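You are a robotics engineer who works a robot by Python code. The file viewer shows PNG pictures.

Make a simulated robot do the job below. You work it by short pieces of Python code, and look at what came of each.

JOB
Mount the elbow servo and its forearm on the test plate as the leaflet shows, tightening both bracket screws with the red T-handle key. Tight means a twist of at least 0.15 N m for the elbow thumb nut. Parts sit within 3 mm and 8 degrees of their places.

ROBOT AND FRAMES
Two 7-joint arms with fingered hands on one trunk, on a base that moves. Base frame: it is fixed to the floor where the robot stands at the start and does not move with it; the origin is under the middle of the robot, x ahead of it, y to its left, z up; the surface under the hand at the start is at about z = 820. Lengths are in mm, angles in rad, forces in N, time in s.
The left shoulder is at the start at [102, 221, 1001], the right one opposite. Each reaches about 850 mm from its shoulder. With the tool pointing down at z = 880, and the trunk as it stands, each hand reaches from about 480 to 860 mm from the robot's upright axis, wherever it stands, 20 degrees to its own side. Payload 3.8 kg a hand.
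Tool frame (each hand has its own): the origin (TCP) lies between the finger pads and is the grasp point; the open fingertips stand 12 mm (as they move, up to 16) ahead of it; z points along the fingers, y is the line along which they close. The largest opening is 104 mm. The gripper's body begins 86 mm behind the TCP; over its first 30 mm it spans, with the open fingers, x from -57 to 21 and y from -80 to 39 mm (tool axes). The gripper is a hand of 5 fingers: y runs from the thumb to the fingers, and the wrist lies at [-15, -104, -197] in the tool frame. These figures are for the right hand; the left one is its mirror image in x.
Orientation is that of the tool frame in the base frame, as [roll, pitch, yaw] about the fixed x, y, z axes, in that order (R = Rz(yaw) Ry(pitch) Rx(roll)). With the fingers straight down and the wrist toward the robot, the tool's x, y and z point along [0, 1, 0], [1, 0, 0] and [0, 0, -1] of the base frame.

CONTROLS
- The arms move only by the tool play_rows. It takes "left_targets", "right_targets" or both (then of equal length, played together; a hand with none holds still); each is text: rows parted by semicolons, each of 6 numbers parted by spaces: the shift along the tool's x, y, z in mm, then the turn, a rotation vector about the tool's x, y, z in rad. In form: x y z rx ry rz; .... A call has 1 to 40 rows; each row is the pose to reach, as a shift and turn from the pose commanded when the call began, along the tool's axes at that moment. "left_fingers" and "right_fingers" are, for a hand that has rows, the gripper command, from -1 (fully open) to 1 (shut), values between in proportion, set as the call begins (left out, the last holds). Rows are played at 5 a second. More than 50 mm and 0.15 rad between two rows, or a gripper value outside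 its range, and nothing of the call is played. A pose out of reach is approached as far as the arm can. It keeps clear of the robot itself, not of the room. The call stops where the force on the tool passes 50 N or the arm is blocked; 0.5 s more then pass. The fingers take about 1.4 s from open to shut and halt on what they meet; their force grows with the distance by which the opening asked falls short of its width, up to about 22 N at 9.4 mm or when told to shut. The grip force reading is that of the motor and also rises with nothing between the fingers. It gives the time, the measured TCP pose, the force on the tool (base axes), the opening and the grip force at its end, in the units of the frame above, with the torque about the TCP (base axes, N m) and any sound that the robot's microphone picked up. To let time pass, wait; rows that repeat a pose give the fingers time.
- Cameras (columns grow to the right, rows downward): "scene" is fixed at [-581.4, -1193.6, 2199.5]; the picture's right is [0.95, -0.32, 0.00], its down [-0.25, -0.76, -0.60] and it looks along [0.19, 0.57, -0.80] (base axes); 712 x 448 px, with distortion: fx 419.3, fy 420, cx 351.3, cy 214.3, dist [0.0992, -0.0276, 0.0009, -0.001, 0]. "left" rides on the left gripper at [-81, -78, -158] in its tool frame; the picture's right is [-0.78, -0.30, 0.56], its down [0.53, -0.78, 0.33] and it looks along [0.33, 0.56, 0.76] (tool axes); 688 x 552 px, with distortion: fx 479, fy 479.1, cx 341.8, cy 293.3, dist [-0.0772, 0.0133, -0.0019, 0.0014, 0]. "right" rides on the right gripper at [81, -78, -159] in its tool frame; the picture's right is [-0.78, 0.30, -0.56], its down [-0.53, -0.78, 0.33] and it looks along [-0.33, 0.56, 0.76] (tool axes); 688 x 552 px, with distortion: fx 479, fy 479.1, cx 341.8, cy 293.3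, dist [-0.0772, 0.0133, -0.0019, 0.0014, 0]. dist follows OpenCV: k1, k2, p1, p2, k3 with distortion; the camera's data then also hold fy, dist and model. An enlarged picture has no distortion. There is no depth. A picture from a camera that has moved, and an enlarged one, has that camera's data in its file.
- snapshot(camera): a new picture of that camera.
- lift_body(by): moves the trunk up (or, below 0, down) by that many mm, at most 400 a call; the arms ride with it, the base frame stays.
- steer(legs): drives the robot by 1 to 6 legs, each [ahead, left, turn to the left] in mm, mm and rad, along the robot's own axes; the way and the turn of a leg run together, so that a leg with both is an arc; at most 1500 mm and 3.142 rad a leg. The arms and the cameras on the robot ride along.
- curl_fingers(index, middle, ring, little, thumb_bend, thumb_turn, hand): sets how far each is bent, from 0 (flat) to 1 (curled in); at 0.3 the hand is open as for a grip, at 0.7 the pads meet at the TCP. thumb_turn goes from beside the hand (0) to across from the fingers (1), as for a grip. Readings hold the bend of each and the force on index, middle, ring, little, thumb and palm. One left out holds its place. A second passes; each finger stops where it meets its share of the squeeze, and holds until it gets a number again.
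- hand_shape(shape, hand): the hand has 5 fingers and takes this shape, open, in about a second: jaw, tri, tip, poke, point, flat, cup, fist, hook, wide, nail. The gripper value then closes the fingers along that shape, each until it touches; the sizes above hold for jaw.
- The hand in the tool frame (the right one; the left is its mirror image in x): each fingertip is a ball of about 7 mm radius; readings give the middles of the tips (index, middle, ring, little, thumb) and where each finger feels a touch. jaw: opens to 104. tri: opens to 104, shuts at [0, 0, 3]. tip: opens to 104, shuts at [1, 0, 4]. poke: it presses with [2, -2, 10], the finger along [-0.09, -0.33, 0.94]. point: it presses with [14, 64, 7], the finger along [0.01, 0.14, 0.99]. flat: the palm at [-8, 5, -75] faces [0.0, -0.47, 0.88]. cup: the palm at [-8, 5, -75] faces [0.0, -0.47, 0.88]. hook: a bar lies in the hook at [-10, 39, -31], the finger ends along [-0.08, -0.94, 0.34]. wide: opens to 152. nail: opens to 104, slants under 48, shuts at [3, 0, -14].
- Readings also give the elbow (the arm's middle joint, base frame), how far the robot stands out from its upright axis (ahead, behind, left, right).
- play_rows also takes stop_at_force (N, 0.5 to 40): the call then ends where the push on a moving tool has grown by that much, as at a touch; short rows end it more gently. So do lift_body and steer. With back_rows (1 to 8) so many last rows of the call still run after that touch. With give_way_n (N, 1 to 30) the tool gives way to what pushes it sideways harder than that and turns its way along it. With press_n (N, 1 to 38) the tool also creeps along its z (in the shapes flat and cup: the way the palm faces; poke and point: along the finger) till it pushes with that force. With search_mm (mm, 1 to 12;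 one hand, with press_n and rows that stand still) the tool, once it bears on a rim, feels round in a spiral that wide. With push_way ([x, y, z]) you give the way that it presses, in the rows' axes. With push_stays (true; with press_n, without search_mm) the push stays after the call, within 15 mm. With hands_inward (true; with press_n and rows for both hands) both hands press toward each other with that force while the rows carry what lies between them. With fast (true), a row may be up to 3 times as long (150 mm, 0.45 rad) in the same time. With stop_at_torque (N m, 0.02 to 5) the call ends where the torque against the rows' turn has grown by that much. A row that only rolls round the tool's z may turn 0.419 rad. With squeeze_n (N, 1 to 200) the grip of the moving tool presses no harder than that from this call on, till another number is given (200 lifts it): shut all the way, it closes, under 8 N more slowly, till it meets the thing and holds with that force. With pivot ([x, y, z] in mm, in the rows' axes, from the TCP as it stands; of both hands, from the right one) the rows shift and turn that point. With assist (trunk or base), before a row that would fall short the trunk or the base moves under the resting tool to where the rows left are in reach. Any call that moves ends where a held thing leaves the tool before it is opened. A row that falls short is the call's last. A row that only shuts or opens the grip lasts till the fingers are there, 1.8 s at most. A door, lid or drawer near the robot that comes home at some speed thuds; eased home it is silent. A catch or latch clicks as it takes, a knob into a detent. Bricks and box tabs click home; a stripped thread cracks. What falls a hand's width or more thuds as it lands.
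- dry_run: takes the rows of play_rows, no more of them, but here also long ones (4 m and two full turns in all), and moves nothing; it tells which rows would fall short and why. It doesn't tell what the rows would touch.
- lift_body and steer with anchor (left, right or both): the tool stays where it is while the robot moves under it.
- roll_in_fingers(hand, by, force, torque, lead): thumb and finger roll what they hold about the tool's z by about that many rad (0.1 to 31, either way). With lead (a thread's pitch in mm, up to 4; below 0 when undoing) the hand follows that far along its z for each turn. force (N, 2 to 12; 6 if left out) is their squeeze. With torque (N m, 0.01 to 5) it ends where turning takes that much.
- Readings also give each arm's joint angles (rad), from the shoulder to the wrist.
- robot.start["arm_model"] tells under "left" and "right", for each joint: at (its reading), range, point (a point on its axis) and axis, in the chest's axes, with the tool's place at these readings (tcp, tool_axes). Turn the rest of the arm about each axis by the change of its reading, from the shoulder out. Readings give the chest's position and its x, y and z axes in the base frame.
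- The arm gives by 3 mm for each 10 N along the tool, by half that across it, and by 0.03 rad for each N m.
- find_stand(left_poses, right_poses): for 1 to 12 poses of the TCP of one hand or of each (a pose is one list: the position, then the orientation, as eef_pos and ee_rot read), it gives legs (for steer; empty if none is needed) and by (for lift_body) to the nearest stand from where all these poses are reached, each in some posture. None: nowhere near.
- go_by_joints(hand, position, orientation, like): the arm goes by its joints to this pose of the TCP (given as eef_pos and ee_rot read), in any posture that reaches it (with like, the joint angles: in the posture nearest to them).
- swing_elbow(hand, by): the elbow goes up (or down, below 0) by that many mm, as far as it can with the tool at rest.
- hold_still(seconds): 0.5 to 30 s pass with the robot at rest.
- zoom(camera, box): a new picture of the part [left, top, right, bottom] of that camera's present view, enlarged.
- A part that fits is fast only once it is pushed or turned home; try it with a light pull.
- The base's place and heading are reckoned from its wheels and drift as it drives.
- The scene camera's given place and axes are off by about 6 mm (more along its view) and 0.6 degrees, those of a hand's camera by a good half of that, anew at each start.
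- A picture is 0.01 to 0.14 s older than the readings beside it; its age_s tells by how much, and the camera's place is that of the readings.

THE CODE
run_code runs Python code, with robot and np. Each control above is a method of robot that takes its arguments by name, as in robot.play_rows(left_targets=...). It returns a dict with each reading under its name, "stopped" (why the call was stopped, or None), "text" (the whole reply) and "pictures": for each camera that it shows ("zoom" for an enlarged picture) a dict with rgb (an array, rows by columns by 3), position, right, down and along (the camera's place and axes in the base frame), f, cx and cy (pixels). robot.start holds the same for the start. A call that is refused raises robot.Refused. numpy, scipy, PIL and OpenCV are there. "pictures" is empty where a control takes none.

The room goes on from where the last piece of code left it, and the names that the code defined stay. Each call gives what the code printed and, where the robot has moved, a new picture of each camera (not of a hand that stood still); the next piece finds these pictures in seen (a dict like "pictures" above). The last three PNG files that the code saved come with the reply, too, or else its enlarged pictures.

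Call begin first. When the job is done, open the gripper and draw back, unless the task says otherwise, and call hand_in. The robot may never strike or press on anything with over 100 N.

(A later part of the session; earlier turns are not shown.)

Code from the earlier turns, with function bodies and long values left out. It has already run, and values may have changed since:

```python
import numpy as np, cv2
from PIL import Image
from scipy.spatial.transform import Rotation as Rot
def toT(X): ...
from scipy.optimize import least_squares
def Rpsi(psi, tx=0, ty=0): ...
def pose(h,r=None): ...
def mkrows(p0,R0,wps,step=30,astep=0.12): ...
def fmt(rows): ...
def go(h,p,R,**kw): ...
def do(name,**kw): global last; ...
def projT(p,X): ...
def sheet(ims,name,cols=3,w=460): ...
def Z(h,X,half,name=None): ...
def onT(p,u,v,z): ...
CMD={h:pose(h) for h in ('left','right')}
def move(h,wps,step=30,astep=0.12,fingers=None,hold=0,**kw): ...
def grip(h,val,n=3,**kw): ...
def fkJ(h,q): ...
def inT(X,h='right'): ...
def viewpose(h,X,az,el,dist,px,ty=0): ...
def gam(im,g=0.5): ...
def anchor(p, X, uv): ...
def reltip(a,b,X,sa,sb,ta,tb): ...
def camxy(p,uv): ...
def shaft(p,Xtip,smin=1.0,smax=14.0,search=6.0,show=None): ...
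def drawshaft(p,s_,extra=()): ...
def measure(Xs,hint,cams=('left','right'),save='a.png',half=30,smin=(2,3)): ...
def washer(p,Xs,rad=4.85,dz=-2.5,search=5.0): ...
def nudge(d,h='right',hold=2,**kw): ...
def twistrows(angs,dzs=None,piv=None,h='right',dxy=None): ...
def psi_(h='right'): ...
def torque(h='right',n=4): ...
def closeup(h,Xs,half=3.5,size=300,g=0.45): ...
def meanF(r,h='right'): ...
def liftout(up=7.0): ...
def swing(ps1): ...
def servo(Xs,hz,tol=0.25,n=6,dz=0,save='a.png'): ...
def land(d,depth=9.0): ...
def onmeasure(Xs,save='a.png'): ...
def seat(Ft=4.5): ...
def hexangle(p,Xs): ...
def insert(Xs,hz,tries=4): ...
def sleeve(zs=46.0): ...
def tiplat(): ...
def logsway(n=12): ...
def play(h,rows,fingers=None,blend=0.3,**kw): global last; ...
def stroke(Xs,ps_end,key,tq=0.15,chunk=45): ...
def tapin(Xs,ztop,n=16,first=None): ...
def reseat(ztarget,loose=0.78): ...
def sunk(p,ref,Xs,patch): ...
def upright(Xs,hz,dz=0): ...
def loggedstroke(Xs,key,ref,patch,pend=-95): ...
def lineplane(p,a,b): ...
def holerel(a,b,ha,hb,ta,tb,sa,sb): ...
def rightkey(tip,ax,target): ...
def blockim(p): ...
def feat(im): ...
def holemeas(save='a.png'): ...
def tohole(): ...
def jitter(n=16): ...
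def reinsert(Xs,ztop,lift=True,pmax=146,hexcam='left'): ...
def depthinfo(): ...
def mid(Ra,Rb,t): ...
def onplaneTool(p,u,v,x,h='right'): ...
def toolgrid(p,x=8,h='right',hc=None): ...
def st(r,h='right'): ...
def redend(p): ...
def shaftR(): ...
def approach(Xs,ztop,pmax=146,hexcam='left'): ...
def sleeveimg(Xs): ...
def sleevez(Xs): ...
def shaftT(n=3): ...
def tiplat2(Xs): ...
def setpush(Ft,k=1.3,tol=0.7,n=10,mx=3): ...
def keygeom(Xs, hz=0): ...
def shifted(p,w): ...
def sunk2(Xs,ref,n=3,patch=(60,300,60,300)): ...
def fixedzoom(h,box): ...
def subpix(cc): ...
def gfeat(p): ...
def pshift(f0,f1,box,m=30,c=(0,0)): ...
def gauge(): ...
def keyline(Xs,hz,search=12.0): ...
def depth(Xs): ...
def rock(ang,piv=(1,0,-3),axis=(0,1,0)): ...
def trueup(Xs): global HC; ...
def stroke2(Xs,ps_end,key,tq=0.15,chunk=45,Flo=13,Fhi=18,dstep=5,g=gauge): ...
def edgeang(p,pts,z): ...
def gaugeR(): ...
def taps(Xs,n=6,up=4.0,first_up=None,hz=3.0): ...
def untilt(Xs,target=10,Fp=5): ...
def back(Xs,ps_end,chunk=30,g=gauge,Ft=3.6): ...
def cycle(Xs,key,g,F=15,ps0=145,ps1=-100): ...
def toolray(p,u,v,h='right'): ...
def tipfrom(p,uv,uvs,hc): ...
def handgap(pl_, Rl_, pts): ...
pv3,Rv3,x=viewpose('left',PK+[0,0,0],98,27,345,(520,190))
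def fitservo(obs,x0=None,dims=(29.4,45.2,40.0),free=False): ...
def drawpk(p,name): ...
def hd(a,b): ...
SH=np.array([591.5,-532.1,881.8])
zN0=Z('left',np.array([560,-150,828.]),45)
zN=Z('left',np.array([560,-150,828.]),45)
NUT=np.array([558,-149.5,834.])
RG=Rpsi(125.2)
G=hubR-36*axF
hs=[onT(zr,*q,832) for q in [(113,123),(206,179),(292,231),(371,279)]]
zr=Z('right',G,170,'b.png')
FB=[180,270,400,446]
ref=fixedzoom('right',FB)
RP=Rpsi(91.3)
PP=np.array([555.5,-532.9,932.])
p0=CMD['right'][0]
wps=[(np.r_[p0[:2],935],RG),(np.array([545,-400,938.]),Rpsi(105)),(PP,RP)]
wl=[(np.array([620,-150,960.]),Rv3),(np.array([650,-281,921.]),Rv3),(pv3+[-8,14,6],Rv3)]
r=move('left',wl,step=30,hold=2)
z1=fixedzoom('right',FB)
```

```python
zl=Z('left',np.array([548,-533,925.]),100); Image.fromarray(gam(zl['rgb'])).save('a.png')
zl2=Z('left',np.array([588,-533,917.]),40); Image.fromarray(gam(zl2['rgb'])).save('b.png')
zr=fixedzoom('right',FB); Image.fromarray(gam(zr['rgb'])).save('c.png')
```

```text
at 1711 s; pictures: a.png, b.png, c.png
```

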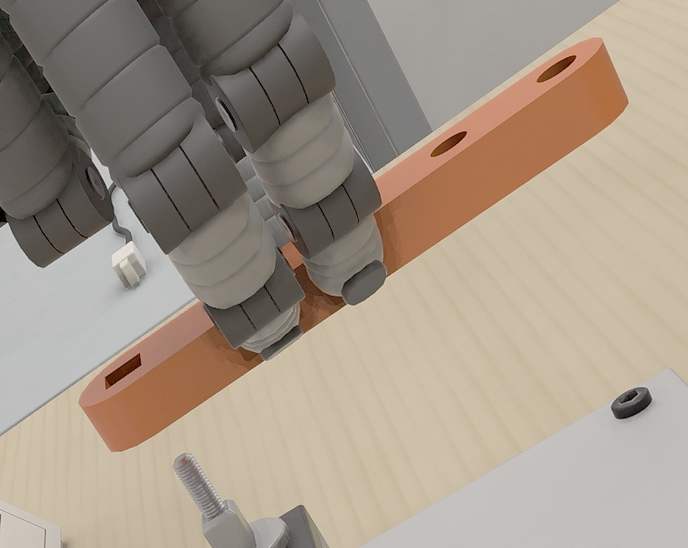

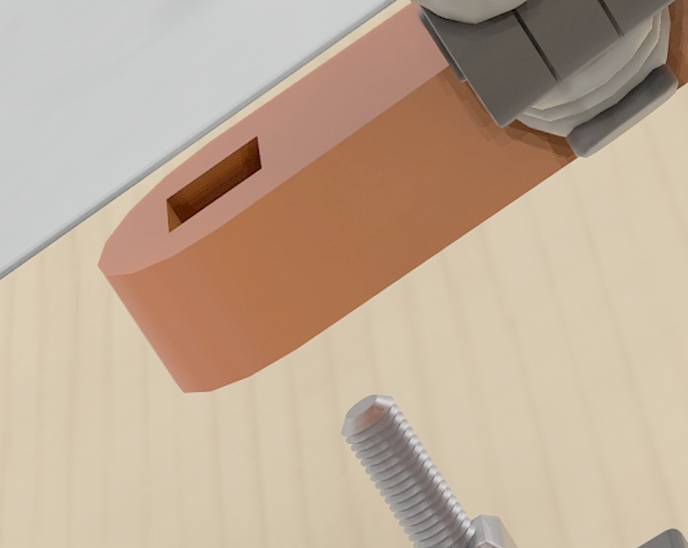

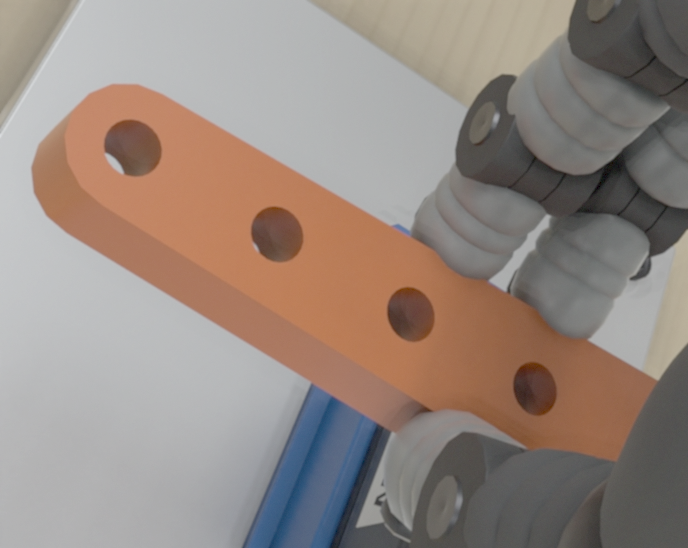

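```python
TIP=np.array([591.5,-532.1,906.7])
FM={'h30':(-30,0,12),'h50':(-50,0,12),'h70':(-70,0,12),'h90':(-90,0,12),'q++':(4.25,4.25,12),'q+-':(4.25,-4.25,12),'q-+':(-4.25,4.25,12),'q--':(-4.25,-4.25,12)}
FL={'b+':((0,11,0),(-90,8,0)),'b-':((0,-11,0),(-90,-8,0)),'t+':((0,11,12),(-90,8,12)),'t-':((0,-11,12),(-90,-8,12))}
def fitarm(obs,x0=None,verbose=False):
    def f(x):
        R=Rot.from_rotvec(x[3:6]).as_matrix(); out=[]
        for p,k,uv in obs:
            if k in FM: out+=list(projT(p,x[:3]+R@np.array(FM[k]))[0]-uv)
            else:
                a,b=projT(p,np.array([x[:3]+R@np.array(q) for q in FL[k]])); d=(b-a)/np.linalg.norm(b-a); w=np.array(uv)-a
                out.append(d[0]*w[1]-d[1]*w[0])
        return np.array(out)
    s=least_squares(f,np.r_[SH+[0,0,30],0,0,0.02] if x0 is None else x0)
    if verbose: print(np.round(s.fun,1))
    return s.x,np.abs(s.fun).max()
al2=anchor(zl2,TIP,(367,405)); sh_=al2['position']-zl2['position']; print('shift',toT(sh_)); al=dict(zl); al['position']=zl['position']+sh_
oL=[(al2,'q+-',(166,199)),(al2,'q--',(258,136)),(al2,'q-+',(262,168)),(al2,'q++',(169,232)),(al2,'b+',(300,347)),(al2,'b+',(577,158)),(al2,'t+',(449,66)),
(al,'h70',(449,144)),(al,'h90',(556,69)),(al,'b+',(400,270)),(al,'b+',(600,130))]
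oR=[(zr,'h90',(132,148)),(zr,'h70',(277,234)),(zr,'h50',(411,314)),(zr,'h30',(535,388)),(zr,'b-',(70,236)),(zr,'b-',(385,429)),(zr,'t-',(110,207)),(zr,'t-',(425,404)),(zr,'t+',(165,97)),(zr,'t+',(410,236))]
for o in (oL,oR,oL+oR):
    x,e=fitarm(o,verbose=True); print(x[:3]-SH,np.degrees(x[3:]),e)
```

```text
shift [-0.13  0.04 -0.18]
[ 0.5  0.1 -1.1 -0.2  0.1  0.2  0.8  0.4  0.  -0.1  0.5 -0.4 -0.2  0.2 -0.3  1.4 -1.6]
[ 0.92 -0.74 35.77] [-0.84 -0.08  1.76] 1.611496210455357
[ 0.8 -0.6 -0.2 -0.5 -0.3 -0.4  0.4  0.2  0.5 -0.7  1.  -0.1 -0.6  1.4]
[ 1.62 -1.55 37.69] [-2.35 -0.86  0.88] 1.4335351169098374
[-1.7  0.2 -3.7 -0.3 -2.7  1.9 -1.7  2.2 -0.4  0.5  0.3 -1.9 -1.  -1.1 -1.7  2.1 -0.2 -1.6 -2.4 -3.6 -2.1 -5.2 -2.1 -6.2 -1.8 -0.5 -0.5  1.1  1.3
 -1.4  2. ]
[ 1.05 -0.9  35.84] [-1.66  0.26  1.19] 6.244056905705975
at 1711 s; pictures: none, as the robot has not moved
```

```python
def rotabout(h,c,rv_deg,d=(0,0,0),**kw):
    p,R=CMD[h]; Q=Rot.from_rotvec(np.radians(rv_deg)).as_matrix()
    return move(h,[(np.array(c)+Q@(p-c)+np.array(d),Q@R)],blend=0,**kw)
print(CMD['right'][0],pose('right')[0])
r=rotabout('right',SH+[1,-0.9,42],(1.3,0,0),(-1,1.0,-8),step=3,hold=3); st(r); print(CMD['right'][0],pose('right')[0])
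zl2=Z('left',np.array([588,-533,910.]),40); Image.fromarray(gam(zl2['rgb'])).save('a.png')
zl=Z('left',np.array([548,-533,917.]),100); Image.fromarray(gam(zl['rgb'])).save('b.png')
zr=fixedzoom('right',FB); Image.fromarray(gam(zr['rgb'])).save('c.png')
```

```text
[ 554.93 -533.18  932.03] [ 553.6  -533.51  932.3 ]
[0.64, 0.64, 1.0, 1.0, 0.64, 1.0] [3.4, 3.5, 0.1, 0.1, 7.0, 0.0] F [ 0.13 -0.11 -0.18] [[8.2, 9.3, 4.4], [-7.5, 10.1, 4.5], None, None, [0.0, -10.5, 3.3]]
[ 553.93 -532.36  924.02] [ 554.41 -533.78  922.8 ]
at 1712 s; pictures: scene, right, a.png, b.png, c.png
```

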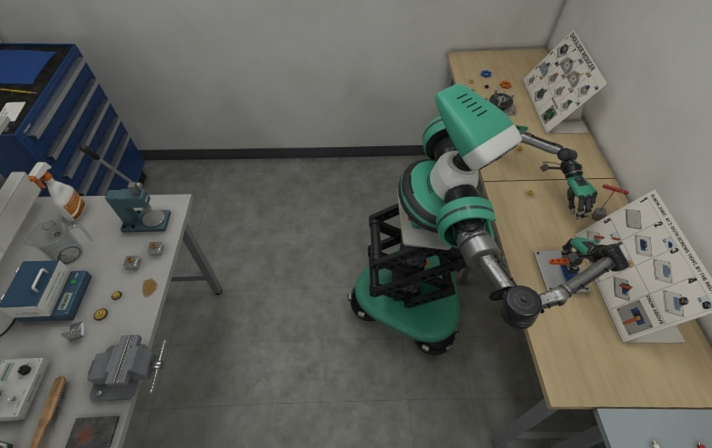

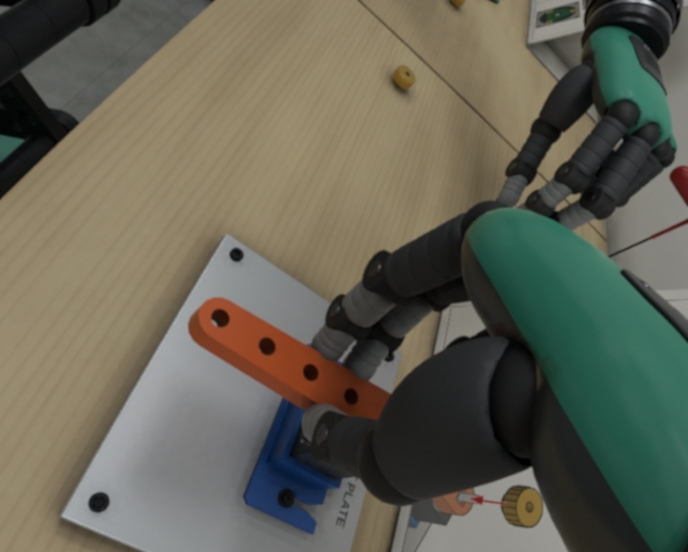

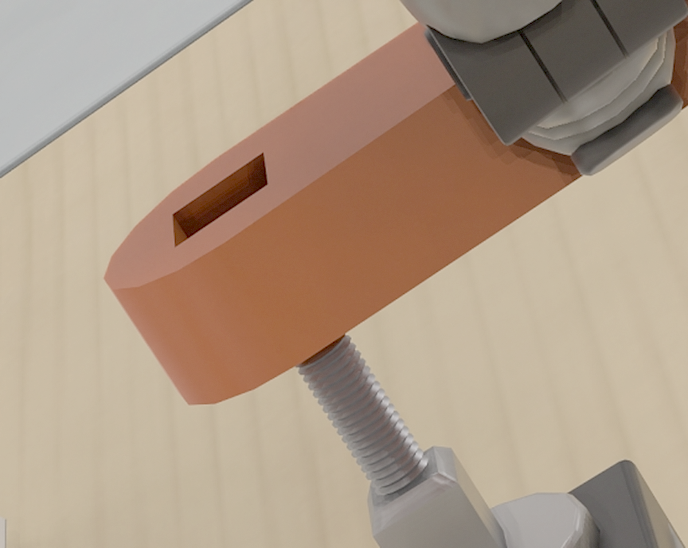

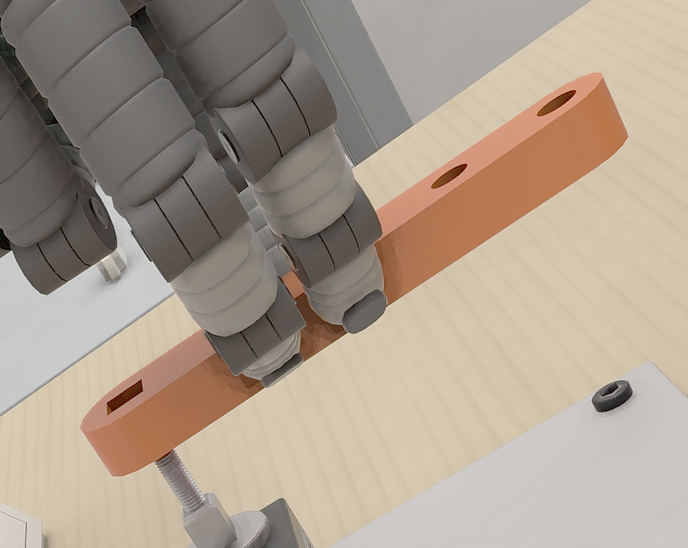

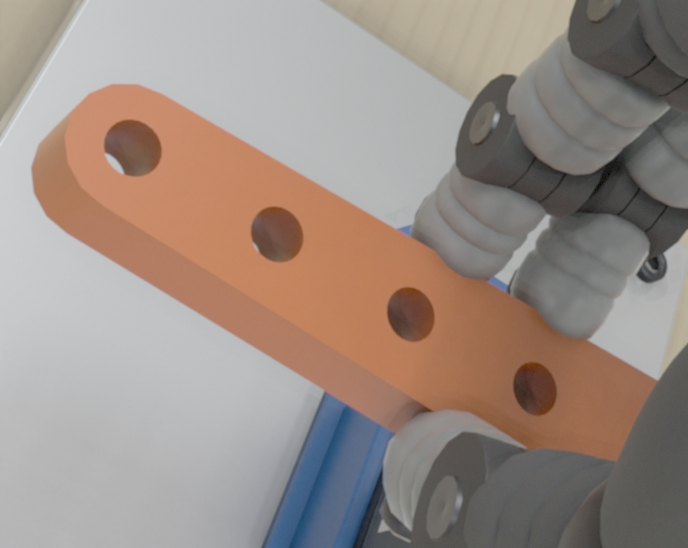

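```python
def shl(p): q=dict(p); q['position']=p['position']+sh_; return q
al2,al=shl(zl2),shl(zl)
oL=[(al2,'q+-',(173,215)),(al2,'q--',(264,152)),(al2,'q-+',(267,184)),(al2,'q++',(175,247)),(al2,'b+',(345,335)),(al2,'b+',(580,177)),(al2,'t+',(455,83)),
(al,'h70',(449,175)),(al,'h90',(556,103))]
oR=[(zr,k,uv) for _,k,uv in oR]
for o in (oL,oR,oL+oR):
    x,e=fitarm(o); print(x[:3]-SH,np.degrees(x[3:]),e)
for i in range(3):
    r=nudge([-0.3 if i==0 else 0,0.3 if i==0 else 0,-3],step=1.5,hold=2,stop_at_force=1.5)
    print(r['stopped'],pose('right')[0],CMD['right'][0]); st(r)
    if r['stopped'] or meanF(r)[2]>0.7: break
zl2=Z('left',np.array([588,-533,903.]),40); Image.fromarray(gam(zl2['rgb'])).save('a.png')
zr=fixedzoom('right',FB); Image.fromarray(gam(zr['rgb'])).save('c.png')
```

```text
[ 0.79 -0.24 27.4 ] [0.71 0.09 1.41] 1.1330401061555513
[ 1.23 -1.11 28.18] [-0.97 -0.83  0.91] 1.4335353046411967
[ 0.85 -0.57 27.36] [0.11 0.17 1.37] 1.9847777713868595
None [ 553.38 -533.47  919.7 ] [ 553.63 -532.06  921.02]
[0.64, 0.64, 1.0, 1.0, 0.64, 1.0] [3.4, 3.5, 0.0, 0.0, 6.8, 0.1] F [ 0.29  0.1  -0.2 ] [[7.4, 9.1, 3.8], [-7.4, 9.8, 4.7], None, None, [0.0, -10.2, 2.3]]
None [ 553.16 -533.12  917.4 ] [ 553.63 -532.06  918.02]
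[0.64, 0.64, 1.0, 1.0, 0.64, 1.0] [3.3, 3.6, 0.1, 0.1, 6.9, 0.0] F [-0.28  0.12 -0.11] [[8.2, 9.8, 3.6], [-8.1, 9.8, 4.4], None, None, [0.4, -10.7, 3.0]]
None [ 552.33 -533.48  915.3 ] [ 553.63 -532.06  915.02]
[0.64, 0.64, 1.0, 1.0, 0.64, 1.0] [4.5, 3.4, 0.1, 0.0, 7.9, 0.1] F [-0.35 -0.05 -0.42] [[8.1, 9.6, 4.5], [-9.3, 10.1, 4.0], None, None, [1.9, -10.0, 3.5]]
at 1715 s; pictures: scene, right, a.png, c.png
```

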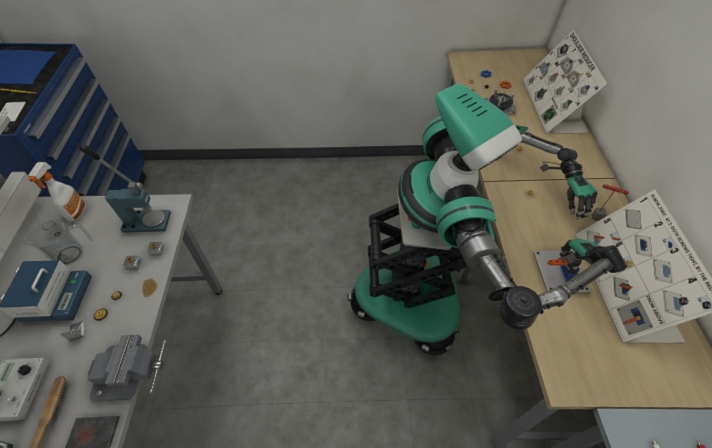

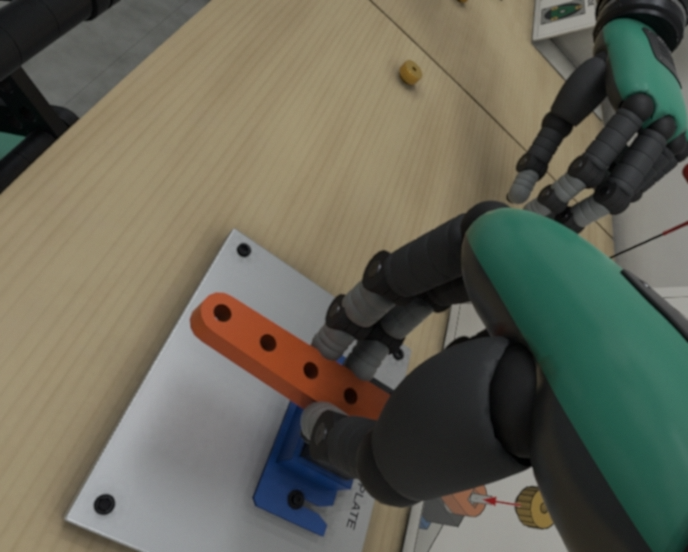

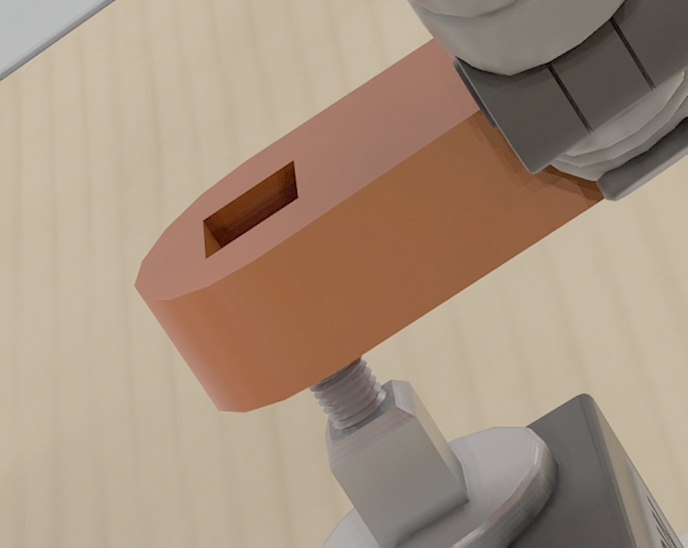

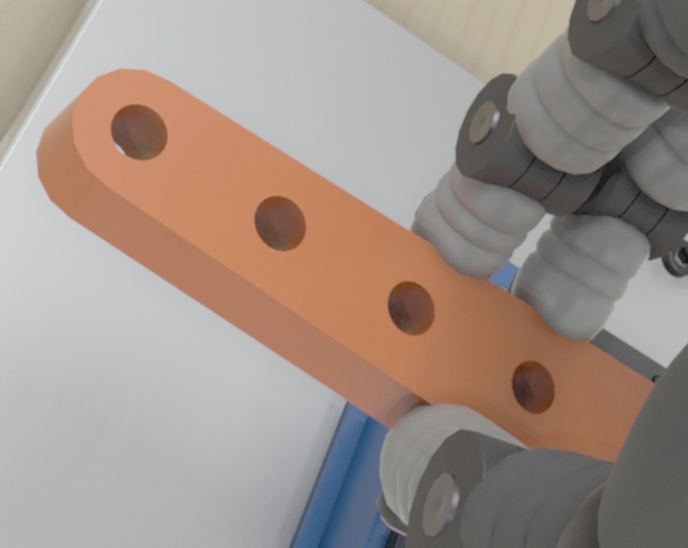

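```python
al2=shl(zl2)
oL=[(al2,'q+-',(203,221)),(al2,'q--',(294,160)),(al2,'q-+',(298,197)),(al2,'q++',(206,259)),(al2,'b+',(365,353)),(al2,'b+',(600,202)),(al2,'t+',(478,111))]
oR=[(zr,'h90',(139,132)),(zr,'h70',(280,223)),(zr,'h50',(411,308)),(zr,'h30',(533,387)),(zr,'b-',(76,220)),(zr,'b-',(385,425)),(zr,'t-',(115,190)),(zr,'t-',(424,398)),(zr,'t+',(170,83)),(zr,'t+',(410,231))]
for o in (oL,oR,oL+oR):
    x,e=fitarm(o); print(x[:3]-SH,np.degrees(x[3:]),e)
for i in range(3):
    r=do('hold_still',seconds=0.5); st(r); print(r['right_grip_width'])
zr=fixedzoom('right',FB); Image.fromarray(gam(zr['rgb'])).save('c.png')
```

```text
[-0.83 -0.57 18.55] [-0.96  0.35 -0.14] 0.7496881452293565
[-0.62 -1.74 18.77] [-1.55 -1.37 -1.36] 0.7886409698920716
[-0.72 -1.08 18.36] [-0.38 -0.27 -0.59] 2.6954607659084786
[0.64, 0.64, 1.0, 1.0, 0.64, 1.0] [4.2, 3.1, 0.1, 0.0, 7.3, 0.1] F [ 0.02  0.12 -0.04] [[8.8, 9.2, 4.1], [-9.9, 10.2, 4.7], None, None, [0.2, -10.1, 2.5]]
14.7
[0.64, 0.64, 1.0, 1.0, 0.64, 1.0] [4.1, 3.2, 0.0, 0.0, 7.3, 0.1] F [-0.31 -0.11 -0.45] [[8.7, 8.5, 4.4], [-8.3, 10.0, 3.9], None, None, [0.6, -10.3, 3.2]]
14.7
[0.64, 0.64, 1.0, 1.0, 0.64, 1.0] [3.9, 3.1, 0.0, 0.1, 7.3, 0.0] F [ 0.12 -0.48 -0.24] [[9.1, 8.6, 4.2], [-8.5, 9.7, 4.3], None, None, [0.4, -9.1, 2.7]]
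15.5
at 1717 s; pictures: scene, c.png
```

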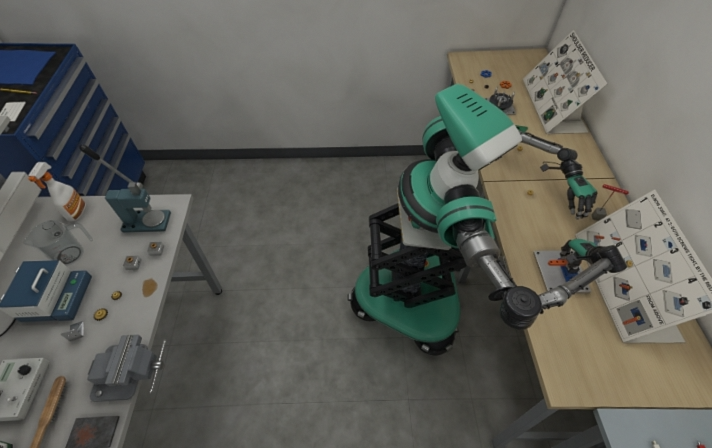

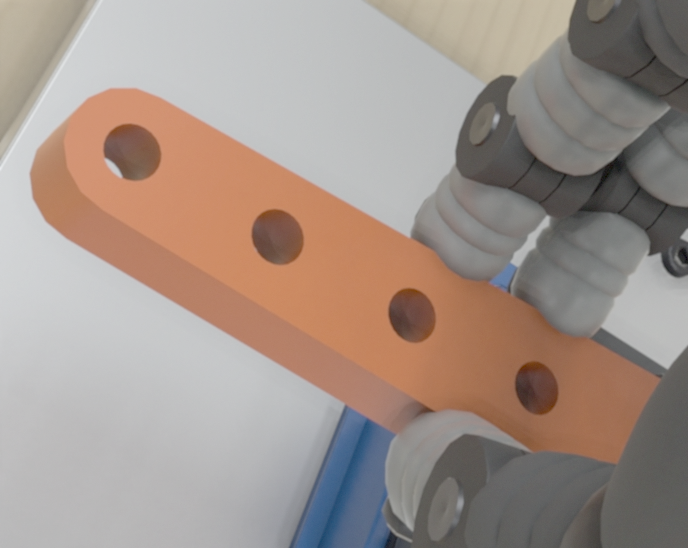

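```python
r=nudge([0.4,0.3,-6.5],step=1.5,hold=3,stop_at_force=1.5)
print(r['stopped'],pose('right')[0],CMD['right'][0]); st(r)
zl2=Z('left',np.array([588,-533,898.]),35); Image.fromarray(gam(zl2['rgb'])).save('a.png')
zr=fixedzoom('right',FB); Image.fromarray(gam(zr['rgb'])).save('c.png')
```

```text
None [ 552.84 -533.43  908.2 ] [ 554.03 -531.76  908.52]
[0.64, 0.63, 1.0, 1.0, 0.64, 1.0] [4.7, 3.9, 0.0, 0.0, 8.6, 0.0] F [-0.36  0.57 -0.32] [[10.2, 8.7, 4.0], [-8.5, 9.8, 3.4], None, None, [-0.4, -9.7, 2.7]]
at 1719 s; pictures: scene, right, a.png, c.png
```

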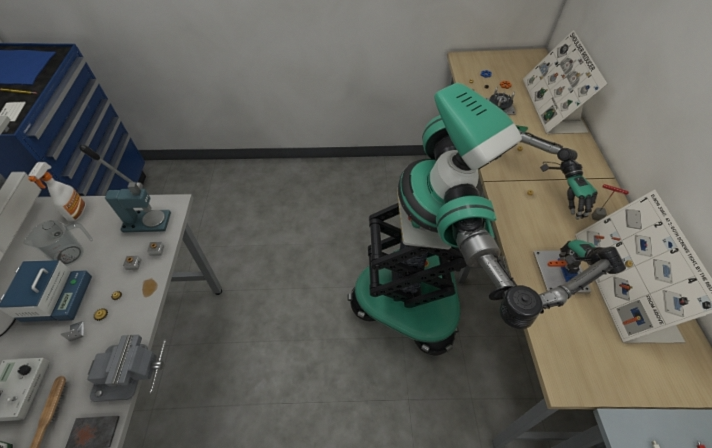

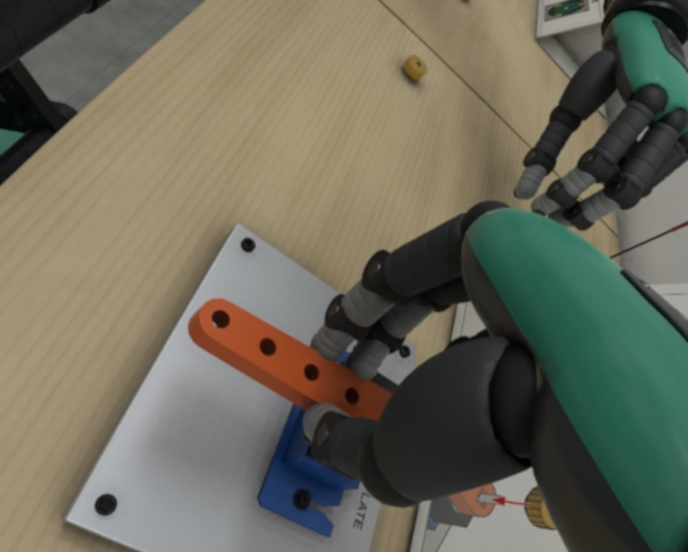

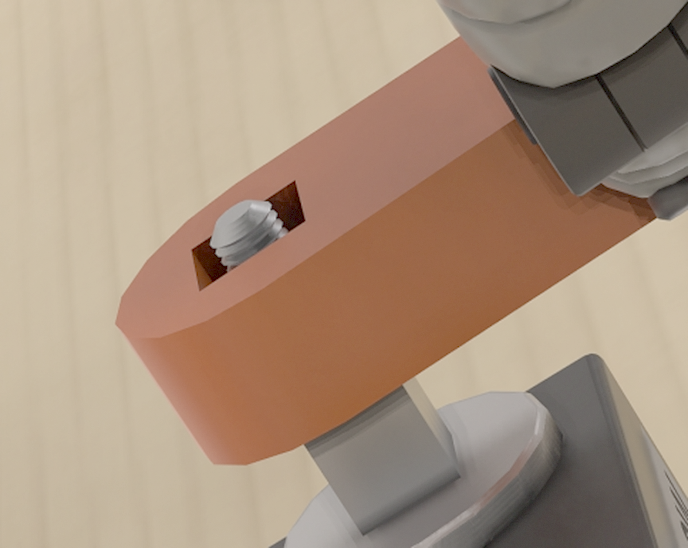

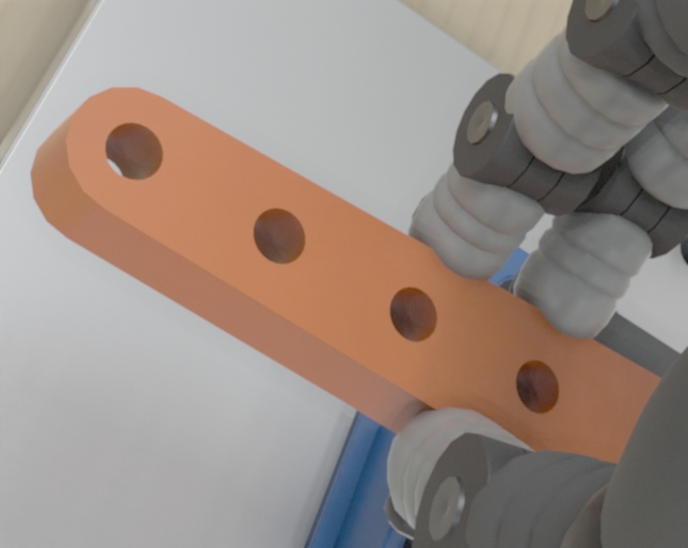

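```python
al2=shl(zl2)
oL=[(al2,'q+-',(191,250)),(al2,'q--',(296,179)),(al2,'q-+',(305,222)),(al2,'q++',(199,292)),(al2,'b+',(403,384)),(al2,'b+',(655,220)),(al2,'t+',(513,120))]
oR=[(zr,'h90',(134,151)),(zr,'h70',(279,236)),(zr,'h50',(413,314)),(zr,'h30',(537,387))]
for o in (oL,oL+oR):
    x,e=fitarm(o); print(x[:3]-SH,np.degrees(x[3:]),e)
print(projT(al2,TIP))
for i in range(3):
    r=nudge([0,0,-2],step=1,hold=2,stop_at_force=1.5)
    print(r['stopped'],pose('right')[0],CMD['right'][0]); st(r)
    if r['stopped'] or meanF(r)[2]>0.6: break
zl2=Z('left',np.array([588,-533,895.]),35); Image.fromarray(gam(zl2['rgb'])).save('a.png')
zr=fixedzoom('right',FB); Image.fromarray(gam(zr['rgb'])).save('c.png')
```

```text
[-0.21  2.33 11.97] [-0.78  0.67  1.85] 1.0208934680391621
[ 0.02  1.67 11.67] [ 0.25 -0.16  1.98] 2.7023710084707773
[[238.63 213.32]]
None [ 553.08 -532.2   905.4 ] [ 554.03 -531.76  906.52]
[0.64, 0.63, 1.0, 1.0, 0.64, 1.0] [4.7, 3.9, 0.1, 0.0, 8.6, 0.0] F [ 0.02 -0.21 -0.14] [[8.3, 8.4, 4.0], [-8.8, 10.0, 4.3], None, None, [0.3, -10.7, 3.5]]
None [ 552.46 -531.87  904.2 ] [ 554.03 -531.76  904.52]
[0.64, 0.64, 1.0, 1.0, 0.64, 1.0] [4.5, 3.6, 0.0, 0.0, 8.6, 0.0] F [-0.56 -0.54  0.12] [[9.5, 8.9, 4.1], [-8.9, 9.9, 3.9], None, None, [0.2, -10.5, 2.7]]
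None [ 553.59 -532.47  902.6 ] [ 554.03 -531.76  902.52]
[0.64, 0.64, 1.0, 1.0, 0.64, 1.0] [3.9, 2.7, 0.1, 0.0, 7.0, 0.0] F [ 0.34 -0.16  0.13] [[8.9, 8.6, 3.7], [-9.1, 8.9, 4.3], None, None, [0.3, -10.1, 3.4]]
at 1722 s; pictures: scene, right, a.png, c.png
```

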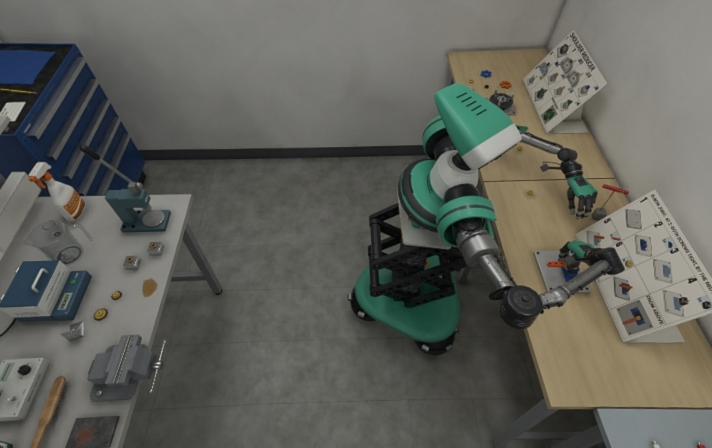

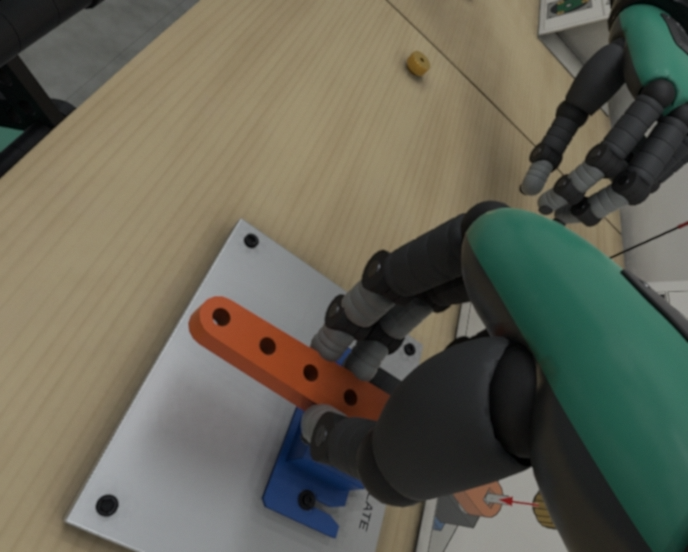

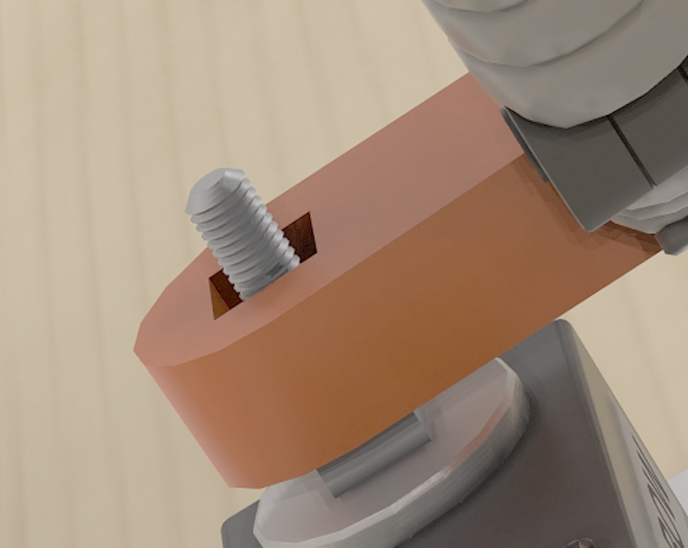

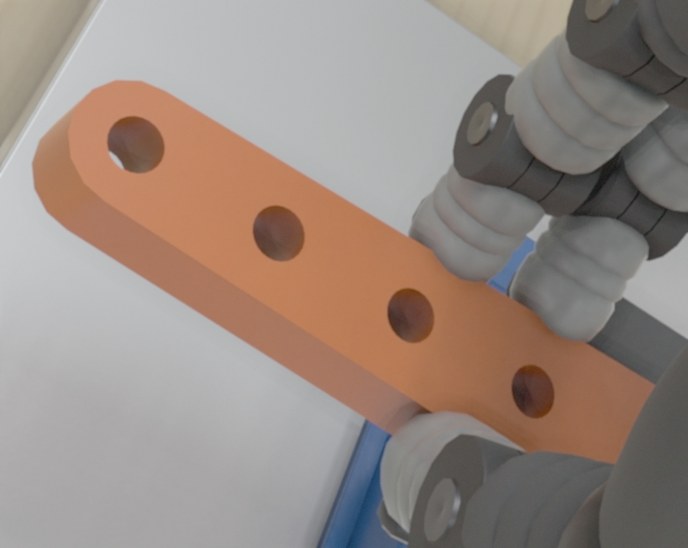

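```python
for i in range(5):
    r=nudge([0,-0.3 if i==0 else 0,-1.5],step=0.75,hold=2,stop_at_force=2)
    print(r['stopped'],pose('right')[0],CMD['right'][0]); st(r)
    if r['stopped'] or meanF(r)[2]>0.9: break
zl2=Z('left',np.array([588,-533,892.]),35); Image.fromarray(gam(zl2['rgb'])).save('a.png')
zl=Z('left',np.array([548,-533,890.]),100); Image.fromarray(gam(zl['rgb'])).save('b.png')
zr=fixedzoom('right',FB); Image.fromarray(gam(zr['rgb'])).save('c.png')
```

```text
None [ 553.58 -532.78  900.4 ] [ 554.03 -532.06  901.02]
[0.64, 0.64, 1.0, 1.0, 0.64, 1.0] [4.0, 2.8, 0.1, 0.0, 6.9, 0.0] F [ 0.45 -0.13 -0.26] [[9.0, 9.1, 4.4], [-9.6, 9.0, 3.9], None, None, [0.7, -10.6, 2.8]]
None [ 554.38 -532.32  898.7 ] [ 554.03 -532.06  899.52]
[0.64, 0.64, 1.0, 1.0, 0.64, 1.0] [4.1, 2.7, 0.1, 0.1, 7.0, 0.0] F [ 0.29  0.33 -0.17] [[10.0, 8.9, 3.9], [-8.9, 10.3, 3.6], None, None, [-0.2, -9.5, 3.3]]
None [ 553.75 -532.31  896.9 ] [ 554.03 -532.06  898.02]
[0.64, 0.63, 1.0, 1.0, 0.64, 1.0] [3.9, 3.0, 0.1, 0.0, 6.7, 0.0] F [0.07 0.22 0.04] [[8.8, 8.0, 4.0], [-9.4, 10.1, 3.9], None, None, [0.7, -10.0, 3.0]]
None [ 554.1  -533.46  895.  ] [ 554.03 -532.06  896.52]
[0.65, 0.64, 1.0, 1.0, 0.64, 1.0] [3.6, 3.5, 0.0, 0.0, 7.0, 0.0] F [-0.11 -0.04  0.07] [[8.3, 8.5, 3.3], [-8.1, 9.4, 4.5], None, None, [0.0, -9.9, 2.7]]
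None [ 553.11 -532.61  895.  ] [ 554.03 -532.06  895.02]
[0.64, 0.64, 1.0, 1.0, 0.64, 1.0] [4.3, 3.9, 0.0, 0.1, 8.0, 0.1] F [-0.44 -0.4  -0.09] [[8.3, 8.9, 3.9], [-7.7, 10.1, 4.0], None, None, [-0.1, -9.8, 2.9]]
at 1727 s; pictures: scene, right, a.png, b.png, c.png
```

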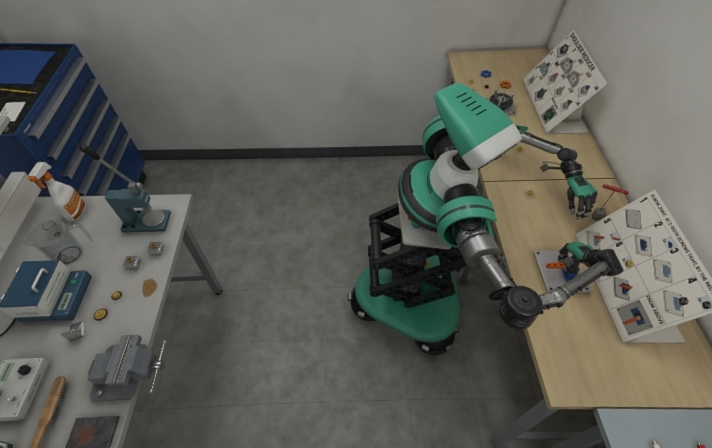

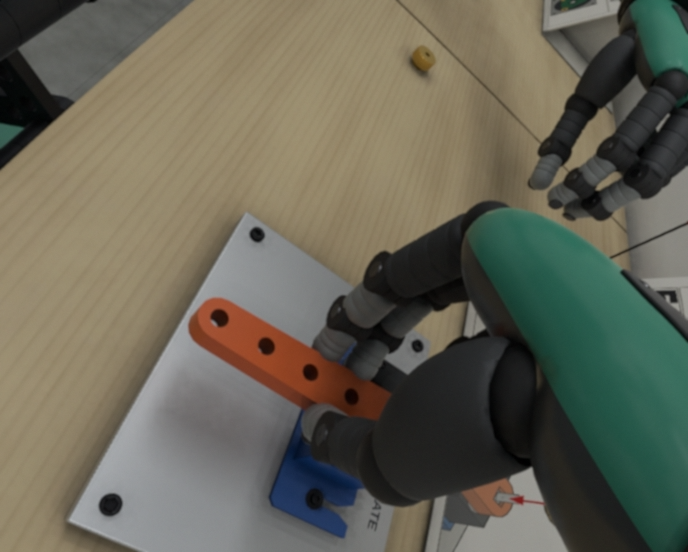

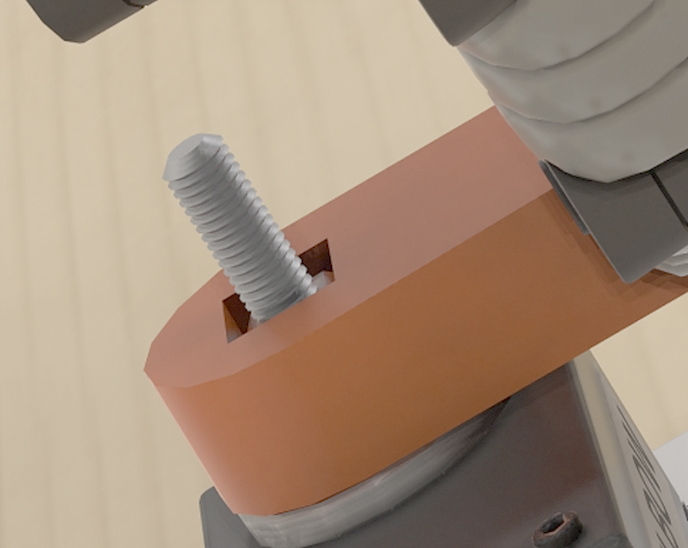

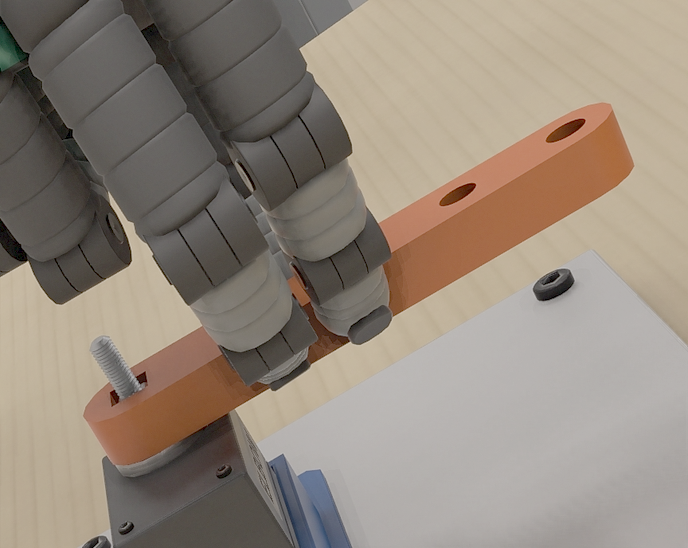

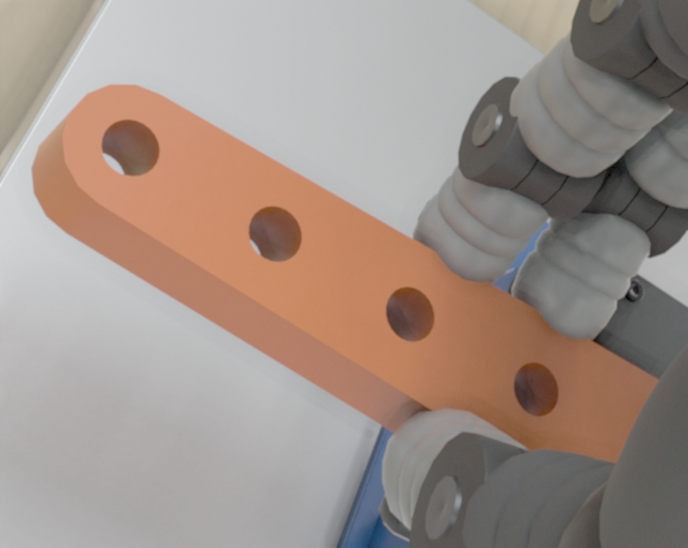

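```python
al2,al=shl(zl2),shl(zl)
oL=[(al2,'q+-',(222,301)),(al2,'q--',(328,238)),(al2,'q-+',(335,283)),(al2,'q++',(227,345)),(al2,'b+',(510,397)),(al2,'b+',(686,295)),(al2,'t+',(553,189)),(al,'h70',(457,194)),(al,'h90',(565,130))]
x,e=fitarm(oL); print(x[:3]-SH,np.degrees(x[3:]),e)
r=grip('right',0.66,n=3,blend=0); st(r)
r=grip('right',0.35,n=4,blend=0); st(r)
r=nudge([0,0,45],step=8,hold=1,stop_at_force=3); print(r['stopped']); st(r)
zl2=Z('left',np.array([588,-533,892.]),35); Image.fromarray(gam(zl2['rgb'])).save('a.png')
zl=Z('left',np.array([548,-533,890.]),100); Image.fromarray(gam(zl['rgb'])).save('b.png')
```

```text
[ 0.7   0.06 -0.28] [ 0.12 -1.3   0.37] 1.041901225486754
[0.63, 0.63, 1.0, 1.0, 0.63, 1.0] [0.3, 0.3, 0.0, 0.1, 0.6, 0.0] F [-0.49  0.11 -0.14] [None, [-8.3, 10.3, 4.0], None, None, [0.5, -10.4, 3.0]]
[0.57, 0.57, 0.95, 0.96, 0.56, 1.0] [0.0, 0.1, 0.0, 0.0, 0.0, 0.0] F [-0.    0.15  0.03] None
None
[0.57, 0.57, 0.95, 0.96, 0.56, 1.0] [0.0, 0.1, 0.0, 0.0, 0.0, 0.0] F [ 0.01  0.32 -0.3 ] None
at 1732 s; pictures: scene, right, a.png, b.png
```

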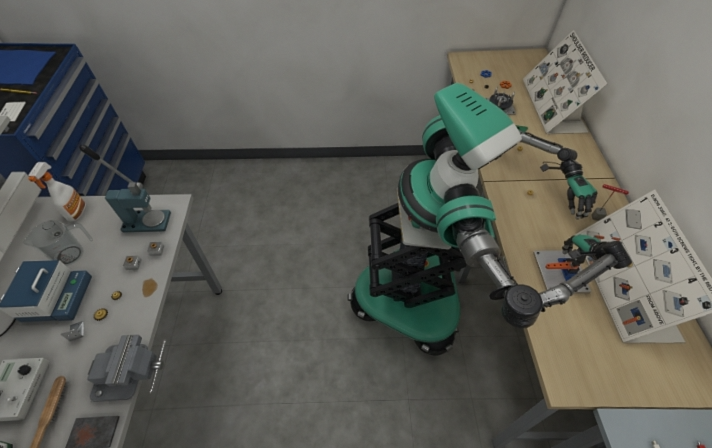

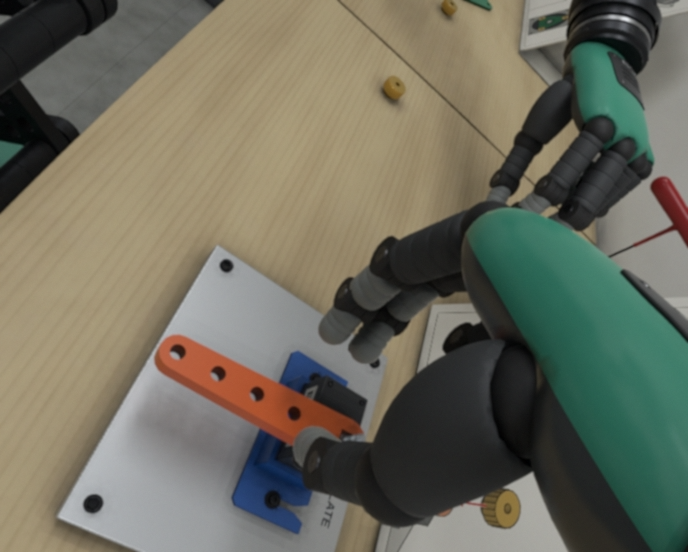

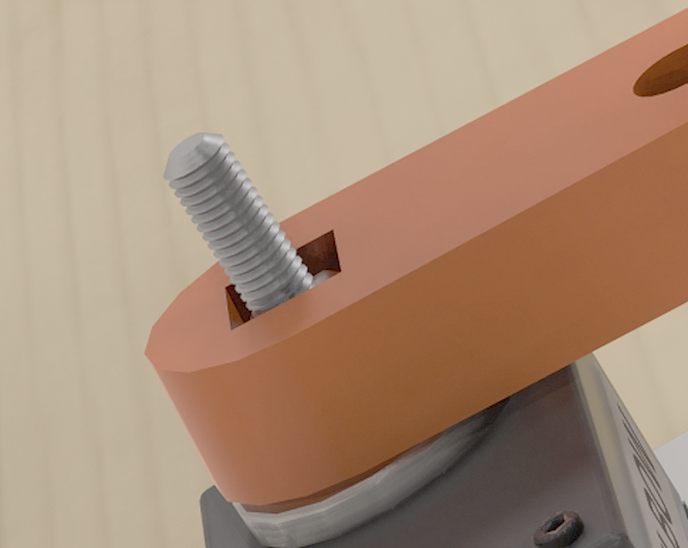

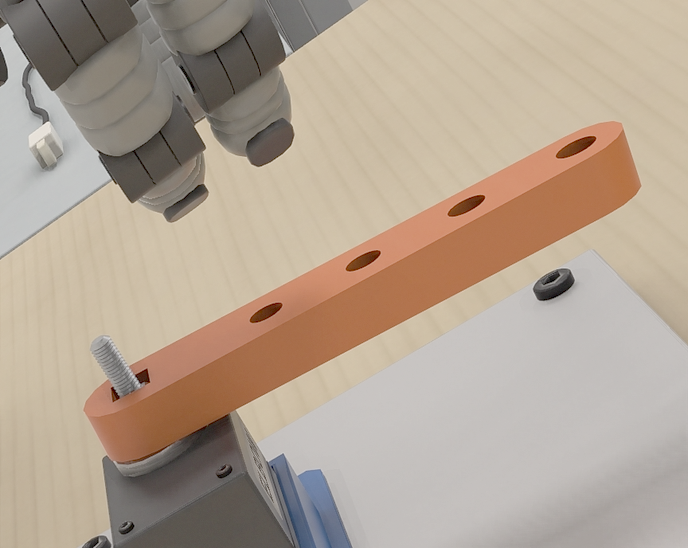

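```python
p,R,x=viewpose('left',NUT,92,35,400,(450,230)); print(p,x,p+R@[15,-104,-197])
wl=[(np.array([630,-281,935.]),Rv3),(np.array([620,-150,965.]),Rv3),(p,R)]
rows=mkrows(*CMD['left'],wl,30,0.12); print(robot.dry_run(left_targets=fmt(rows))['text'][:200])
pvN,RvN=p,R
for ps in (100,120,140):
    wps=[(np.array([556,-532,950.]),RP),(np.r_[NUT[:2],950],Rpsi(ps)),(NUT,Rpsi(ps))]
    rows=mkrows(*CMD['right'],wps,40,0.14); print(ps,robot.dry_run(right_targets=fmt(rows))['text'][:200])
# nut height from the earlier oblique zoom
a=onT(zN0,1045-688,391,834.3)
for hgt in (11,12,13,14,15):
    print(hgt,projT(zN0,a-[0,0,hgt]))
print([np.linalg.norm(onT(zN,*q,834.3)[:2]-NUT[:2]) for q in [(210,268),(468,268),(340,129),(340,409),(303,268),(371,268)]])
```

```text
[618.16  46.1  940.21] [-93.99 -19.8 ] [ 644.59  209.22 1090.35]
every row is in reach
left fingertips at the last pose, as now bent (base frame): [[588.0, -153.0, 942.0], [605.0, -160.0, 943.0], [636.0, -125.0, 991.0], [647.0, -126.0, 997.0], [609.0, -125.0, 932.0
100 right hand would fall short: row 9, 10, 11, 12, 13, 14 (row 9: the arm would meet the other arm; short by 7.0 mm and 0.0 rad; the last pose is in reach with the trunk moved by -100.0 mm; with assist t
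120 right hand would fall short: row 9, 10, 11, 12, 13, 14 (row 9: the arm would meet the other arm; short by 11.0 mm and 0.017 rad; the last pose is in reach with the trunk moved by -100.0 mm; with assis
140 right hand would fall short: row 9, 10, 11, 12, 13, 14 (row 9: the arm would meet the other arm; short by 4.0 mm and 0.0 rad; the last pose is in reach with the trunk moved by -100.0 mm; with assist t
11 [[420.33 469.9 ]]
12 [[425.95 476.91]]
13 [[431.56 483.9 ]]
14 [[437.14 490.86]]
15 [[442.7  497.79]]
[np.float64(10.840563800231688), np.float64(10.95601358668386), np.float64(11.025781324200356), np.float64(11.002557755512058), np.float64(2.7811701608155457), np.float64(2.9653384436634456)]
at 1732 s; pictures: scene
```

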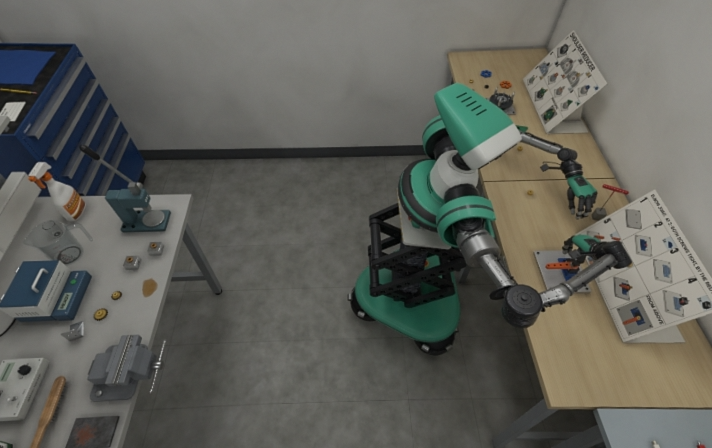

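```python
r=move('left',wl,step=30,hold=1); print(pose('left')[0])
zNl=Z('left',NUT-[0,0,7],25,'a.png')
RN=Rpsi(110)
wps=[(np.array([556,-532,950.]),RP),(np.r_[NUT[:2],950],RN),(NUT,RN)]
rows=mkrows(*CMD['right'],wps,40,0.14); t=robot.dry_run(right_targets=fmt(rows))['text']; print(t[:200])
if t.startswith('every'):
    r=move('right',wps[:2]+[(NUT+[0,0,40],RN)],step=30,hold=2,fingers=0.25); print(pose('right')[0])
    zNr=Z('right',NUT-[0,0,7],45,'b.png')
```

```text
[616.33  45.23 943.2 ]
every row is in reach
right fingertips at the last pose, as now bent (base frame): [[479.0, -285.0, 831.0], [495.0, -284.0, 831.0], [513.0, -315.0, 890.0], [524.0, -315.0, 897.0], [489.0, -334.0, 832.
[ 557.03 -149.41  874.4 ]
at 1739 s; pictures: scene, right, left, a.png, b.png
```

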